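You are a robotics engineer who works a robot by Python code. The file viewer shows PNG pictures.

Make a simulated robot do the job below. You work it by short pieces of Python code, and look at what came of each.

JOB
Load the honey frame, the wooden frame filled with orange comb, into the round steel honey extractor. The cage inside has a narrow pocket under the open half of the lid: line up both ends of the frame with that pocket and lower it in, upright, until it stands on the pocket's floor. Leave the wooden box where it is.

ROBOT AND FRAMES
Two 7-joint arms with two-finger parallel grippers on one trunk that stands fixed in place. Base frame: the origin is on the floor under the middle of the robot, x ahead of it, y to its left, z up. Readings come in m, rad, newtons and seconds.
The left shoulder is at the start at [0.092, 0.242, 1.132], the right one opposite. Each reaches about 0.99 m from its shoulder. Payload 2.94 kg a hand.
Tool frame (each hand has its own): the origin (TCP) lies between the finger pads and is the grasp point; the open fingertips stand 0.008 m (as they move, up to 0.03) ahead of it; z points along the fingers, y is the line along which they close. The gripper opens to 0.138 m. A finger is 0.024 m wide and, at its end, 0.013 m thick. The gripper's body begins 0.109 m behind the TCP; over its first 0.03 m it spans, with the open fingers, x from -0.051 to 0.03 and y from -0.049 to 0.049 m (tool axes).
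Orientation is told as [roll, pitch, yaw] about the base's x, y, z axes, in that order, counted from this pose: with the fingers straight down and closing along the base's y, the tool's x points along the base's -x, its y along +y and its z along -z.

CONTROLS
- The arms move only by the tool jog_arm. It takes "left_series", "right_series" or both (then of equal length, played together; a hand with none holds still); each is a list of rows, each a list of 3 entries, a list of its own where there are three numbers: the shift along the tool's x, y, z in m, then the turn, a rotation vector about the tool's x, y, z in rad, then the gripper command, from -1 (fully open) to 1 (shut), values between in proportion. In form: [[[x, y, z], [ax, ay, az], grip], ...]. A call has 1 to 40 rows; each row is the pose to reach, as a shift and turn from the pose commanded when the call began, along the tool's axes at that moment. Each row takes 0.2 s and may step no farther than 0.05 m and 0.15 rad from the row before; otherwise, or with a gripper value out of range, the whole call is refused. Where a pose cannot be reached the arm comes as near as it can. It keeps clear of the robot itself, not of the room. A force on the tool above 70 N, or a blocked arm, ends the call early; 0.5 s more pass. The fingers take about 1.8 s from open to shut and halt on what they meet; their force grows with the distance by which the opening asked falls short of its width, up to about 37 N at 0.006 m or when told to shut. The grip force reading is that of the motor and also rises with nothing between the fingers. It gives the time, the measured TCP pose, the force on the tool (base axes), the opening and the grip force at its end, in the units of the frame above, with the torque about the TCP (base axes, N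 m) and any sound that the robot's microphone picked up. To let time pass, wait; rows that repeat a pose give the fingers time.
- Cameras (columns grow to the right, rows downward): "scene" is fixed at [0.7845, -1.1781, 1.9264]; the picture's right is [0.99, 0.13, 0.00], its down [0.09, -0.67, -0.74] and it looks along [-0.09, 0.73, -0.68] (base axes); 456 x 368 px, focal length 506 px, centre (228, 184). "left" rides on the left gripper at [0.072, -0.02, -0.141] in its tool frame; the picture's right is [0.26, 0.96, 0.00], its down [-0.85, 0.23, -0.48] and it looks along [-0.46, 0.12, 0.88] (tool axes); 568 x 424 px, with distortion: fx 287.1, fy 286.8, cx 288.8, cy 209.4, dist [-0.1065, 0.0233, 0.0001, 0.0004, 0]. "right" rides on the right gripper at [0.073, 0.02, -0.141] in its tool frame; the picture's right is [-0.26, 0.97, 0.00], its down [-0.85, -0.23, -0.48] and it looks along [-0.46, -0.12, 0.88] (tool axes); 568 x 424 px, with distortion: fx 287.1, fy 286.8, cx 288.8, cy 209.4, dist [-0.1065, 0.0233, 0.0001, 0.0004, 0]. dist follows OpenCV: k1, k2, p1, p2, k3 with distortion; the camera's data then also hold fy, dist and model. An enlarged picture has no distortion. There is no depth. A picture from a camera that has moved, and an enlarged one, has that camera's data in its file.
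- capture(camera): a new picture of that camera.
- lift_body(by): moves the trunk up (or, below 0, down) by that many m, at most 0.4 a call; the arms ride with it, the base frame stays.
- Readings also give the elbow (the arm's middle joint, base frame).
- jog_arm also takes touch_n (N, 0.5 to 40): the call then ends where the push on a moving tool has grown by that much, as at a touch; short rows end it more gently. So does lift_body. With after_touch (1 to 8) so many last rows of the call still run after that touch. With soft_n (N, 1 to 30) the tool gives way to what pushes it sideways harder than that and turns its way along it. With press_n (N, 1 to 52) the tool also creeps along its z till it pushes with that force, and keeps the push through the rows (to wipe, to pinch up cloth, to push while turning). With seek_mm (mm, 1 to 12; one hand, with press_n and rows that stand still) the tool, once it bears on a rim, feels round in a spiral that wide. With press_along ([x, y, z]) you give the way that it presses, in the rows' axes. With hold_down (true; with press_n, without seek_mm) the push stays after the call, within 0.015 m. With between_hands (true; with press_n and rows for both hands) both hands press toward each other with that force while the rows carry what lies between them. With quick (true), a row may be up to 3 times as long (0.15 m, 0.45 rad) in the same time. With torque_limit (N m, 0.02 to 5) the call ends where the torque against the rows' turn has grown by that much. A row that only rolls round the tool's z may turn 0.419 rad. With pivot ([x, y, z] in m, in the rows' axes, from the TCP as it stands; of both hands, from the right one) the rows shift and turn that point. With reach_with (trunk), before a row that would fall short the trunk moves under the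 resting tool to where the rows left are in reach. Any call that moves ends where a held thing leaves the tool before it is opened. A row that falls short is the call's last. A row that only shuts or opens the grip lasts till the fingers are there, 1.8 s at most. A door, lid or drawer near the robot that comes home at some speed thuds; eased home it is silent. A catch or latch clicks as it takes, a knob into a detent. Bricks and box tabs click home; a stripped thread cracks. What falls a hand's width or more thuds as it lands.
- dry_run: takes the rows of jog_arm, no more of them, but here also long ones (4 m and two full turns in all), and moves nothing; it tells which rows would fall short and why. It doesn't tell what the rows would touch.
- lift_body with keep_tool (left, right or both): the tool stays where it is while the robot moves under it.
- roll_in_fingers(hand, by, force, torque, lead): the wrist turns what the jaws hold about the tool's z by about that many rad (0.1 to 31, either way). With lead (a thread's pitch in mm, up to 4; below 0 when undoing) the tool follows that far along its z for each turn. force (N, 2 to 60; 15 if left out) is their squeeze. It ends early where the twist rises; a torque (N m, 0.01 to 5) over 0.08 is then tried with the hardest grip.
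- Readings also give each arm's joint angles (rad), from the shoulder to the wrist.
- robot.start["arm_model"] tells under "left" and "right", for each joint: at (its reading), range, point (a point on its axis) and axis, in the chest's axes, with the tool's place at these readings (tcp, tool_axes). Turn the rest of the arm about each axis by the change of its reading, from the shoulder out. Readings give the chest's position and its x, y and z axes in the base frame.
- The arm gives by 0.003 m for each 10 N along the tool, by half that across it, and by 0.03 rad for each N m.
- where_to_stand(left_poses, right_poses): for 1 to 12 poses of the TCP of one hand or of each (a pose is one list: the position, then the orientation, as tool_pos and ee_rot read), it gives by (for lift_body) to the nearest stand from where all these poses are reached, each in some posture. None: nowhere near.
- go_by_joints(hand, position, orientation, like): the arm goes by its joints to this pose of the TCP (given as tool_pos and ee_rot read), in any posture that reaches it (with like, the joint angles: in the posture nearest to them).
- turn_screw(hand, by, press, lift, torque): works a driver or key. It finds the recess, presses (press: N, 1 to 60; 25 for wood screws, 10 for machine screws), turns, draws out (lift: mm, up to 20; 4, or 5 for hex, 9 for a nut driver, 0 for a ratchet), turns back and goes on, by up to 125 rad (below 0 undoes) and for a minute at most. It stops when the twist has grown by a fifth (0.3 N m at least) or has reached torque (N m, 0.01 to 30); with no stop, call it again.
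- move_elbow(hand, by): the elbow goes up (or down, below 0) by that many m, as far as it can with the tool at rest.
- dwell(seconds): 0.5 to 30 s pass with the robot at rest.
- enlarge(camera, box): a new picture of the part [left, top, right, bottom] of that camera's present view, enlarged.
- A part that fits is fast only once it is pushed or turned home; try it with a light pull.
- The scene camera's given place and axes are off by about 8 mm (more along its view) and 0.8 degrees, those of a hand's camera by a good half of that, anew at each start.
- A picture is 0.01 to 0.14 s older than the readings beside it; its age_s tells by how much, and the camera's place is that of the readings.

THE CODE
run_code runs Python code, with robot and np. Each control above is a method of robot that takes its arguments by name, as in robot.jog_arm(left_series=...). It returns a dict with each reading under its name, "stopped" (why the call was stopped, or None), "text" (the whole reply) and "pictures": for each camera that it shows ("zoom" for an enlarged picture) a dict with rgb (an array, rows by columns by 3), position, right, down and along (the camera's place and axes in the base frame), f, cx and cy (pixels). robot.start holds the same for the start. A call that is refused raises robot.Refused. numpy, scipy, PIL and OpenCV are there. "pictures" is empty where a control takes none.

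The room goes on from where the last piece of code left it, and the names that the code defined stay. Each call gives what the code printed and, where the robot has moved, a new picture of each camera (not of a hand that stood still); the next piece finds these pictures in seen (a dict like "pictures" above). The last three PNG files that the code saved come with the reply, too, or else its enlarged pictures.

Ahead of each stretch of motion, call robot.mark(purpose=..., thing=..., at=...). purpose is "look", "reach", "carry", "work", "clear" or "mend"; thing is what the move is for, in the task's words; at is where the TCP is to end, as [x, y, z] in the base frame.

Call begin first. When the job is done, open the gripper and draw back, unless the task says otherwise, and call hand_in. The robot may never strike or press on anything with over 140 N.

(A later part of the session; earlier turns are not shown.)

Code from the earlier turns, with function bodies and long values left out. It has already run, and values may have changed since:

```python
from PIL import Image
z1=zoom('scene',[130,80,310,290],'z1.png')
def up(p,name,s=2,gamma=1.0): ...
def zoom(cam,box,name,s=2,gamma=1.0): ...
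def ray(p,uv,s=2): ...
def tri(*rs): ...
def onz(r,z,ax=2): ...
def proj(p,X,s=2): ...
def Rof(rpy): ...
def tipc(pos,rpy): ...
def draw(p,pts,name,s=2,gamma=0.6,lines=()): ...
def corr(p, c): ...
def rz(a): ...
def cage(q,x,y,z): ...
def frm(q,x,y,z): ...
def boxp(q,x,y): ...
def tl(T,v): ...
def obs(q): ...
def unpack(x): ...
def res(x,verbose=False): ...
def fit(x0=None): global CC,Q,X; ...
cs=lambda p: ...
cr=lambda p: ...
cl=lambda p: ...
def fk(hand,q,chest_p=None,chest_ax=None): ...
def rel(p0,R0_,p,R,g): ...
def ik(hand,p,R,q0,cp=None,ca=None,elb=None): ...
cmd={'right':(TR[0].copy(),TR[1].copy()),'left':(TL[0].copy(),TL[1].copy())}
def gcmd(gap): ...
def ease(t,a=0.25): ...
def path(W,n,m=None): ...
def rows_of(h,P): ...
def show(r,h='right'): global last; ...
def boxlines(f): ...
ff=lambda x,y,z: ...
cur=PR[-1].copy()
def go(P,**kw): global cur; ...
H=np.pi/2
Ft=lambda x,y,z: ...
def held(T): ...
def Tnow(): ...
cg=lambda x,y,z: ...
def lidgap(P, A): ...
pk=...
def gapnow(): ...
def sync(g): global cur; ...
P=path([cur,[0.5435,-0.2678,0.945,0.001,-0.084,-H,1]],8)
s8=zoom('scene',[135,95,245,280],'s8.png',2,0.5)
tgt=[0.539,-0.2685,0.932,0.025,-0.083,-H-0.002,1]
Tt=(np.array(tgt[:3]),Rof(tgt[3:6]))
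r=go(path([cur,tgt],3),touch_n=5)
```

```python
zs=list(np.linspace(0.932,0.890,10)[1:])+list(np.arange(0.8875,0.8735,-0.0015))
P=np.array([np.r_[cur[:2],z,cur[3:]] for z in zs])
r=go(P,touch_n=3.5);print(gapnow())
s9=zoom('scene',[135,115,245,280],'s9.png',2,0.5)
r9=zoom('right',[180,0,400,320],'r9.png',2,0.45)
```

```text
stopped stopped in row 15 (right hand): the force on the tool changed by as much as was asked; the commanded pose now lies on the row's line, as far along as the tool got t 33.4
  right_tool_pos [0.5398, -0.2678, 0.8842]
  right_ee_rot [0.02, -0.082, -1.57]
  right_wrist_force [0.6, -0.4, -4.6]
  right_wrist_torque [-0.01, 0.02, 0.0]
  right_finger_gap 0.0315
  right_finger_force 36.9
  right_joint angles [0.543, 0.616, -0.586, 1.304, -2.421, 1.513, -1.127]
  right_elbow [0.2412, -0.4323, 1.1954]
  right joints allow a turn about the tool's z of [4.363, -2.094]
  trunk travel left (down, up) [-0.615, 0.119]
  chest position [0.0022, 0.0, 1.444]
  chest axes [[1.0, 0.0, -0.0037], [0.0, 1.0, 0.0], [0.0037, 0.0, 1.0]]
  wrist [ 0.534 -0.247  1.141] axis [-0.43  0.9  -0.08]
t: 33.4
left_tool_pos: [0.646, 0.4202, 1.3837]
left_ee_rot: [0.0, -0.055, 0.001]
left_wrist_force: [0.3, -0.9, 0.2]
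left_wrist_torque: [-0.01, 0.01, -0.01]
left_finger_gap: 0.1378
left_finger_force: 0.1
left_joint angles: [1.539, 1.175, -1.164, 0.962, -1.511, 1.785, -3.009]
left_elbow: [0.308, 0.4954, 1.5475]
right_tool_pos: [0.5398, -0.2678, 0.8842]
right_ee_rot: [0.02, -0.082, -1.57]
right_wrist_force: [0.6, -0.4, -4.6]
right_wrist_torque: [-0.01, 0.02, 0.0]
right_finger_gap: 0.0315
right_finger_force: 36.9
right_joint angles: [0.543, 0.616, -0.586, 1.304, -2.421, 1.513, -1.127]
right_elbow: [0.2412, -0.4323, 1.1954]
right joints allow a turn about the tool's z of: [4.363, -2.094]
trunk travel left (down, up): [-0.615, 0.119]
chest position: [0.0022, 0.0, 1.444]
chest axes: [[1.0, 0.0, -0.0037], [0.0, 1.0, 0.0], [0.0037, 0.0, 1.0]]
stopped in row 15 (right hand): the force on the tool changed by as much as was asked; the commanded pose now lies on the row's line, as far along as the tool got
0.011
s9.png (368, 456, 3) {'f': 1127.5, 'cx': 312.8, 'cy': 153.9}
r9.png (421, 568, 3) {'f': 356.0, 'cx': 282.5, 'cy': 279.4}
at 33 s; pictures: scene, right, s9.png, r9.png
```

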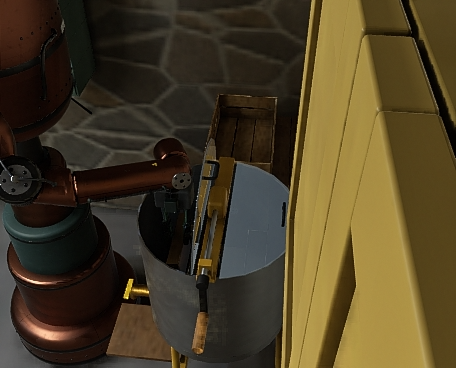

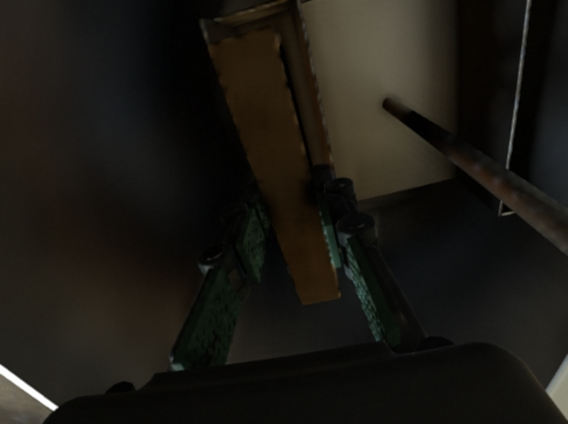

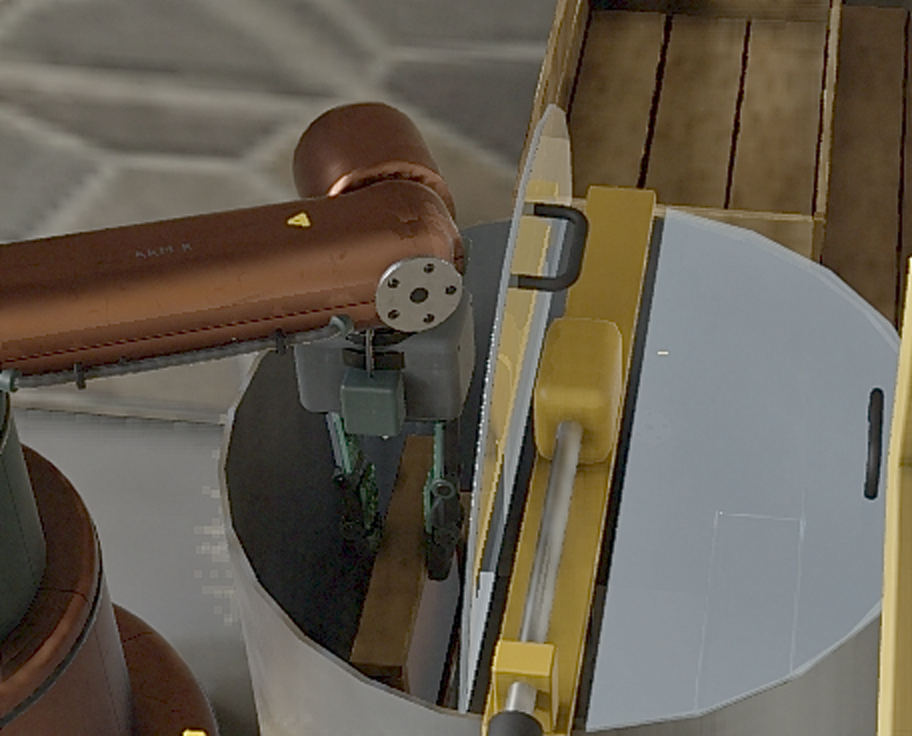

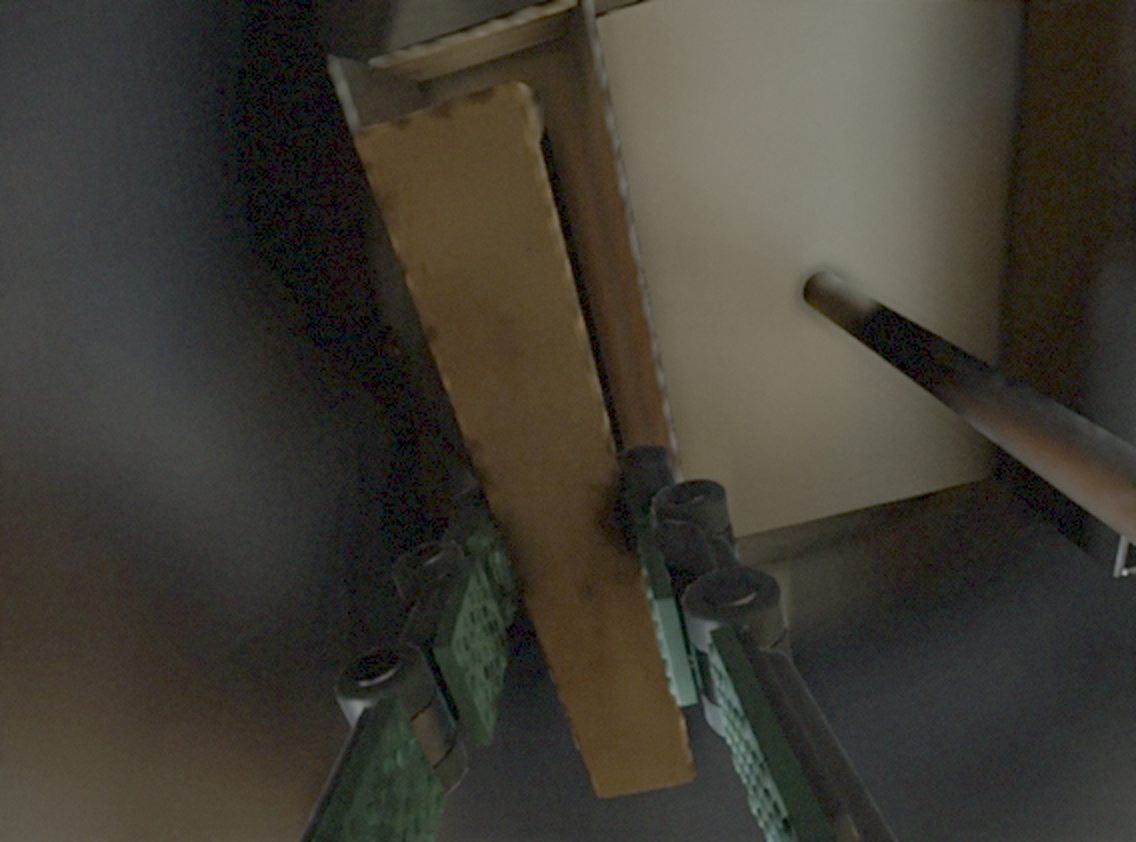

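```python
w=cur.copy();w[2]-=0.0015
r=go(np.array([w,w]))
if r['right_wrist_force'][2]>-2.5:
    robot.mark(purpose='clear',thing='honey frame',at=[0.50,-0.268,1.10])
    a=cur.copy();a[6]=gcmd(0.055)
    r=go(np.array([a]));print(gapnow())
    s9=zoom('scene',[135,150,245,280],'s9.png',2,0.5)
    r9=zoom('right',[180,0,400,320],'r9.png',2,0.45)
```

```text
stopped None t 33.8
  right_tool_pos [0.5403, -0.2678, 0.8841]
  right_ee_rot [0.018, -0.082, -1.57]
  right_wrist_force [-0.8, -0.5, 0.6]
  right_wrist_torque [-0.4, 0.12, -0.11]
  right_finger_gap 0.0315
  right_finger_force 36.8
  right_joint angles [0.545, 0.614, -0.586, 1.299, -2.421, 1.513, -1.129]
  right_elbow [0.2416, -0.4299, 1.1918]
  right joints allow a turn about the tool's z of [4.363, -2.094]
  trunk travel left (down, up) [-0.615, 0.119]
  chest position [0.0019, 0.0001, 1.4441]
  chest axes [[1.0, 0.0, -0.0035], [0.0, 1.0, -0.0001], [0.0035, 0.0001, 1.0]]
  wrist [ 0.535 -0.246  1.141] axis [-0.43  0.9  -0.08]
stopped None t 34.6
  right_tool_pos [0.5383, -0.2669, 0.8824]
  right_ee_rot [0.023, -0.082, -1.57]
  right_wrist_force [-0.6, -0.1, -0.4]
  right_mean force [0.17, -0.31, -0.07]
  right_wrist_torque [-0.01, 0.02, 0.04]
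  right_finger_gap 0.0548
  right_finger_force 0.1
  right_joint angles [0.541, 0.614, -0.588, 1.302, -2.423, 1.508, -1.127]
  right_elbow [0.2406, -0.4287, 1.1955]
  right joints allow a turn about the tool's z of [4.363, -2.094]
  trunk travel left (down, up) [-0.615, 0.119]
  chest position [0.0021, 0.0002, 1.444]
  chest axes [[1.0, 0.0, -0.0037], [0.0, 1.0, -0.0001], [0.0037, 0.0001, 1.0]]
  wrist [ 0.533 -0.246  1.139] axis [-0.43  0.9  -0.08]
0.012
s9.png (368, 456, 3) {'f': 1431.1, 'cx': 335.6, 'cy': 96.2}
r9.png (421, 568, 3) {'f': 356.0, 'cx': 282.5, 'cy': 279.4}
at 35 s; pictures: scene, right, s9.png, r9.png
```

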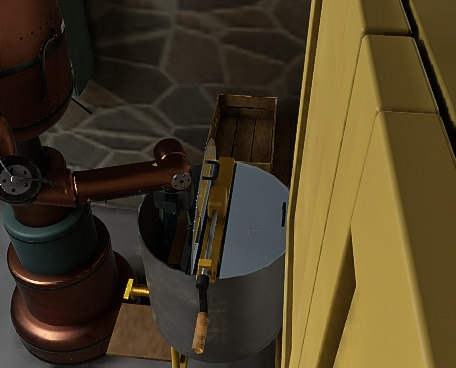

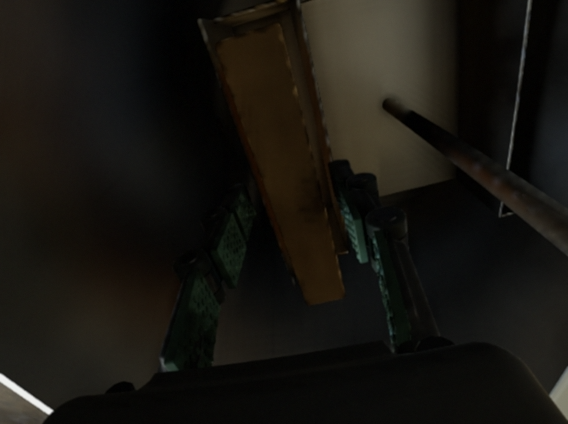

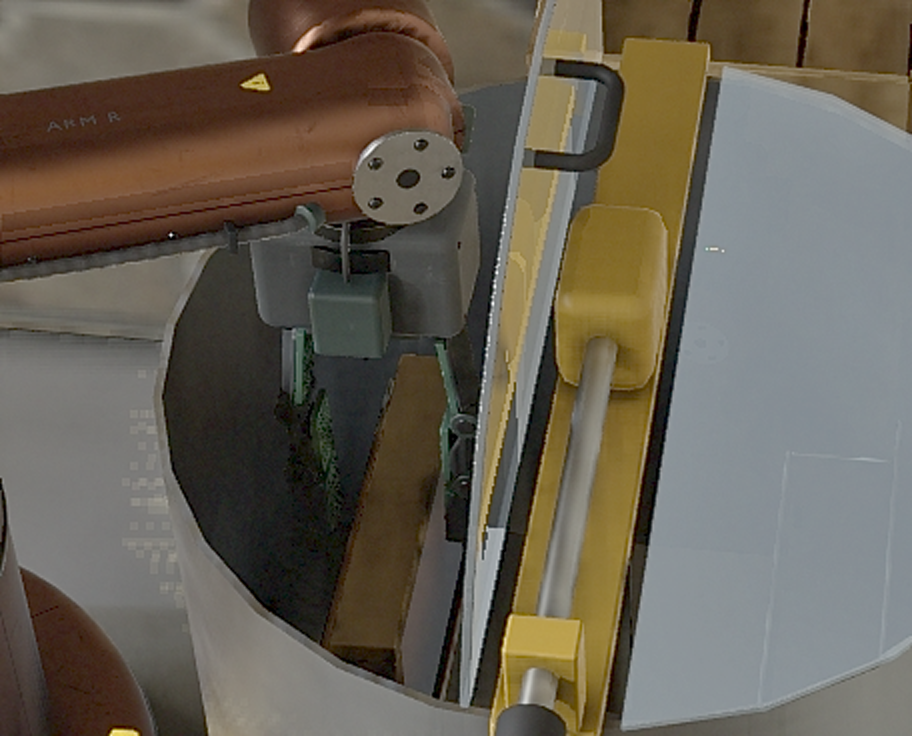

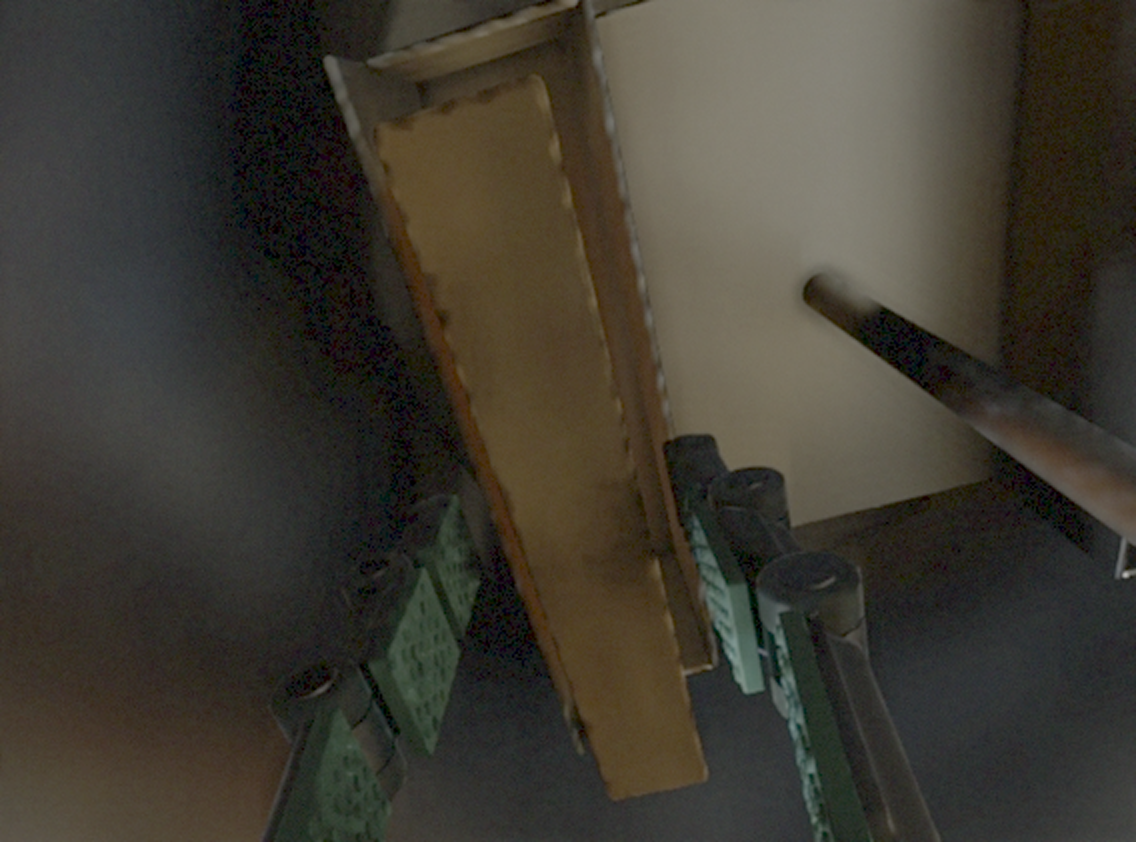

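```python
o=list(cur[3:6]);g=cur[6]
W=[cur,[0.539,-0.2678,0.92]+o+[g],[0.526,-0.268,1.02]+o+[g],[0.505,-0.268,1.07]+o+[g-0.25],[0.48,-0.268,1.11]+o+[-1]]
P=path(W,12)
d=robot.dry_run(right_series=rows_of('right',P));print(d['text'])
if d['text']=='every row is in reach':
    robot.mark(purpose='clear',thing='honey frame',at=[0.48,-0.268,1.11])
    r=go(P)
    s10=zoom('scene',[130,85,300,290],'s10.png',2,0.5)
    r10=zoom('right',[230,40,440,260],'r10.png',2,0.45)
```

```text
every row is in reach
stopped None t 37.6
  right_tool_pos [0.478, -0.2672, 1.1101]
  right_ee_rot [0.023, -0.08, -1.571]
  right_wrist_force [-0.4, -1.0, 0.3]
  right_wrist_torque [0.0, -0.04, 0.02]
  right_finger_gap 0.1378
  right_finger_force 0.2
  right_joint angles [0.787, 1.018, -0.728, 1.831, -1.939, 1.751, -0.759]
  right_elbow [0.2612, -0.5239, 1.3336]
  right joints allow a turn about the tool's z of [3.84, -2.269]
  trunk travel left (down, up) [-0.615, 0.119]
  chest position [0.0015, -0.0007, 1.4434]
  chest axes [[1.0, 0.0, -0.0036], [0.0, 1.0, -0.0001], [0.0036, 0.0001, 1.0]]
  wrist [ 0.47  -0.248  1.367] axis [-0.73  0.68 -0.07]
s10.png (368, 456, 3) {'f': 907.5, 'cx': 251.3, 'cy': 177.7}
r10.png (421, 568, 3) {'f': 517.9, 'cx': 193.7, 'cy': 326.7}
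at 38 s; pictures: scene, right, s10.png, r10.png
```

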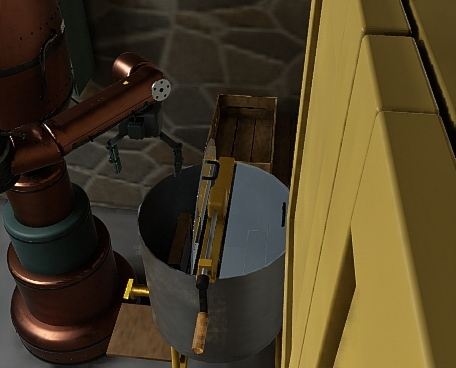

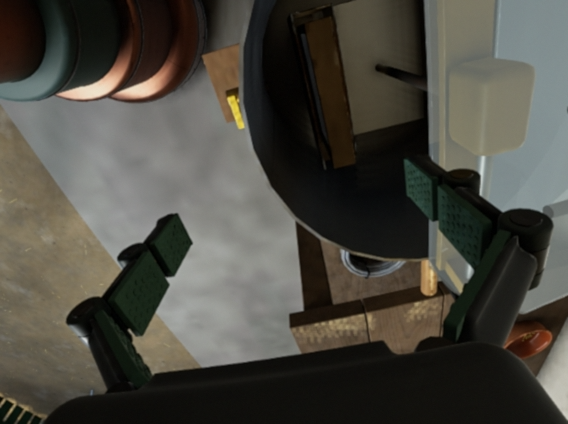

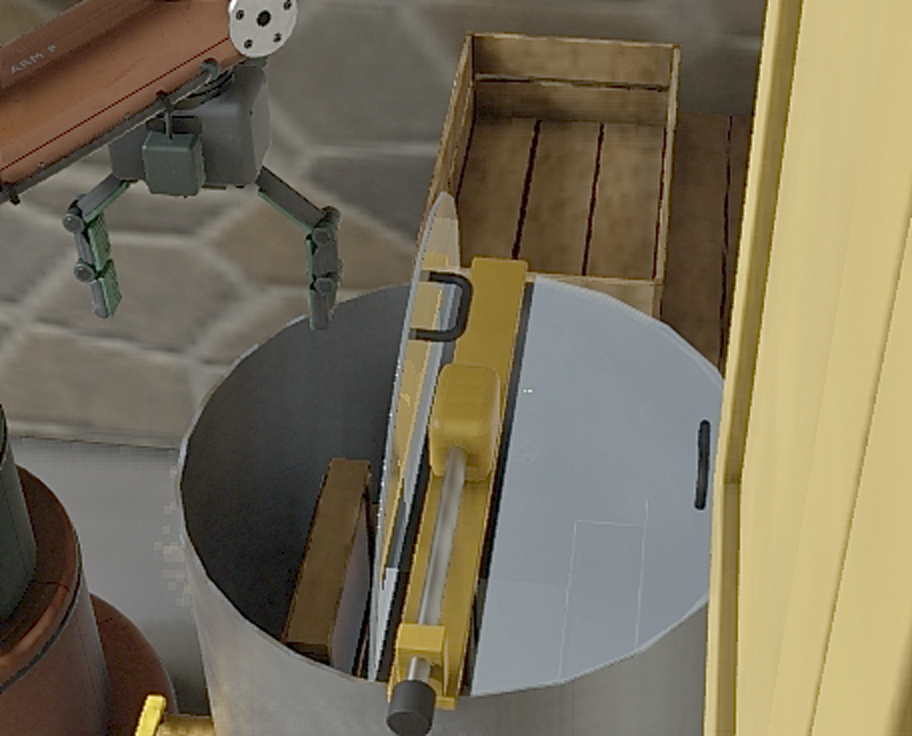

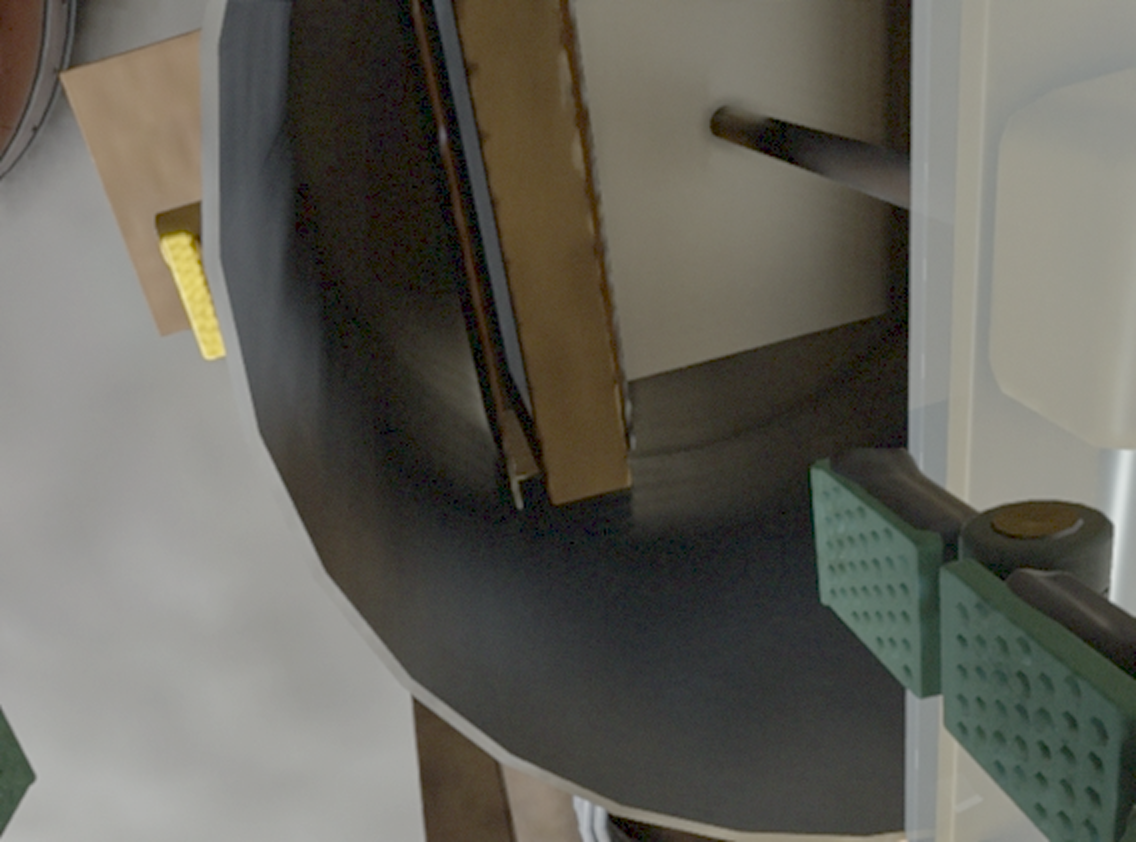

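```python
print(tri(ray(cs(s10),(282,641)),ray(cr(r10),(553,504))),tri(ray(cs(s10),(327,645)),ray(cr(r10),(631,486))),'expected top',Q['zf']+0.147)
r11=zoom('right',[250,0,400,185],'r11.png')
fin=[np.array([0.5415+a*.0157,-0.2685+b*.094,0.871]) for a in(-1,1) for b in(-1,1)]
draw(cr(r11),fin+pk,'r11.png',gamma=.45)
z1b=zoom('scene',[130,80,310,290],'cmp.png')
Image.fromarray((255*(np.hstack([z1['rgb'],z1b['rgb']])/255.)**.6).astype(np.uint8)).save('cmp.png')
for c_,uv in((('bx0','by1'),(467,33)),(('bx1','by1'),(681,45))): print(proj(cs(s10),boxp(Q,*c_)),uv)
```

```text
(array([ 0.5254, -0.3618,  0.8718]), [0.0016, 0.0016]) (array([ 0.5577, -0.3621,  0.872 ]), [0.0005, 0.0005]) expected top 0.8693567356676267
r11.png (421, 568, 3) {'f': 602.4, 'cx': 202.0, 'cy': 472.5}
cmp.png (368, 456, 3) {'f': 885.9, 'cx': 242.0, 'cy': 182.2}
[467.2861331   31.49552844] (467, 33)
[680.51469343  44.2635309 ] (681, 45)
at 38 s; pictures: r11.png, cmp.png
```

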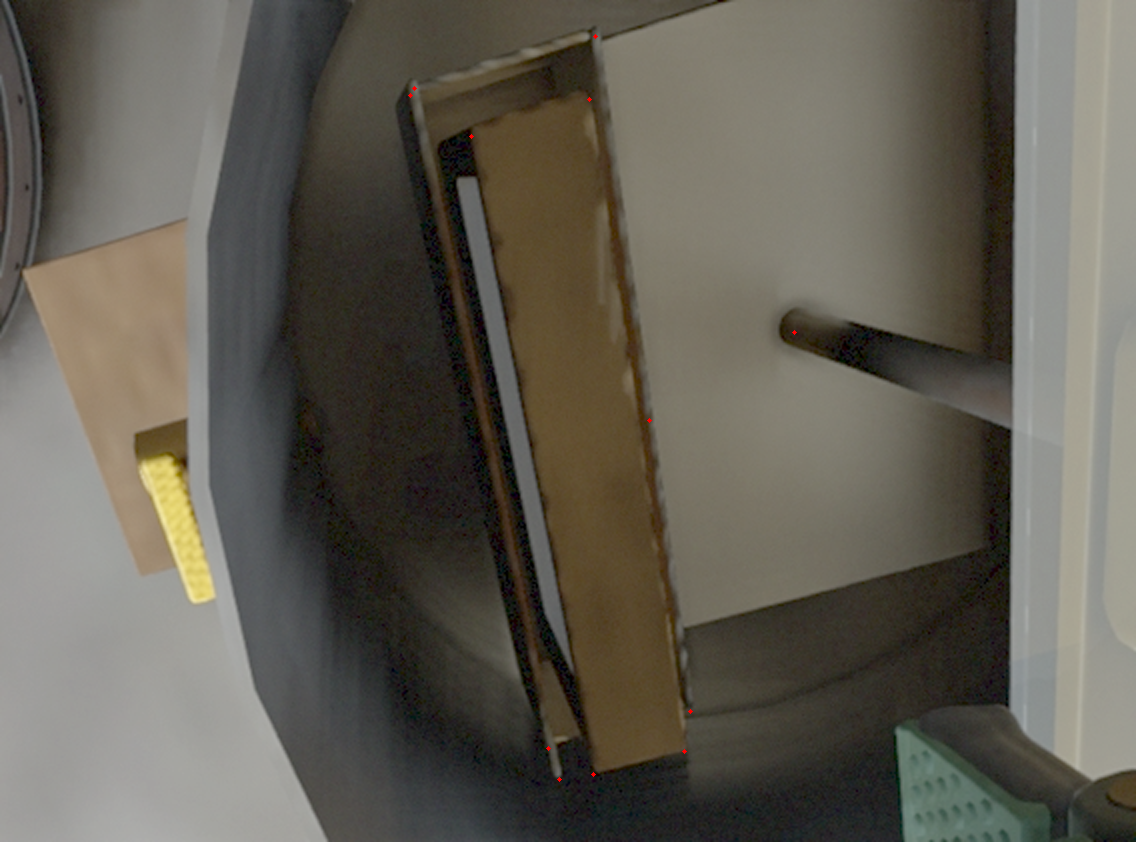

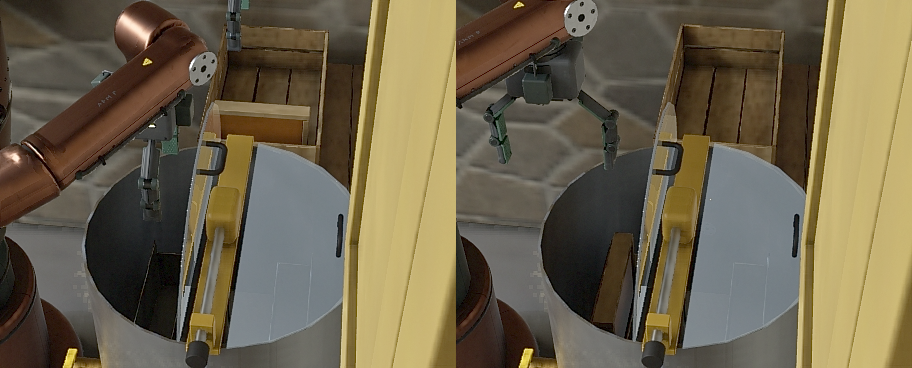

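Request:
hand_in()

```text
Handed in.
```

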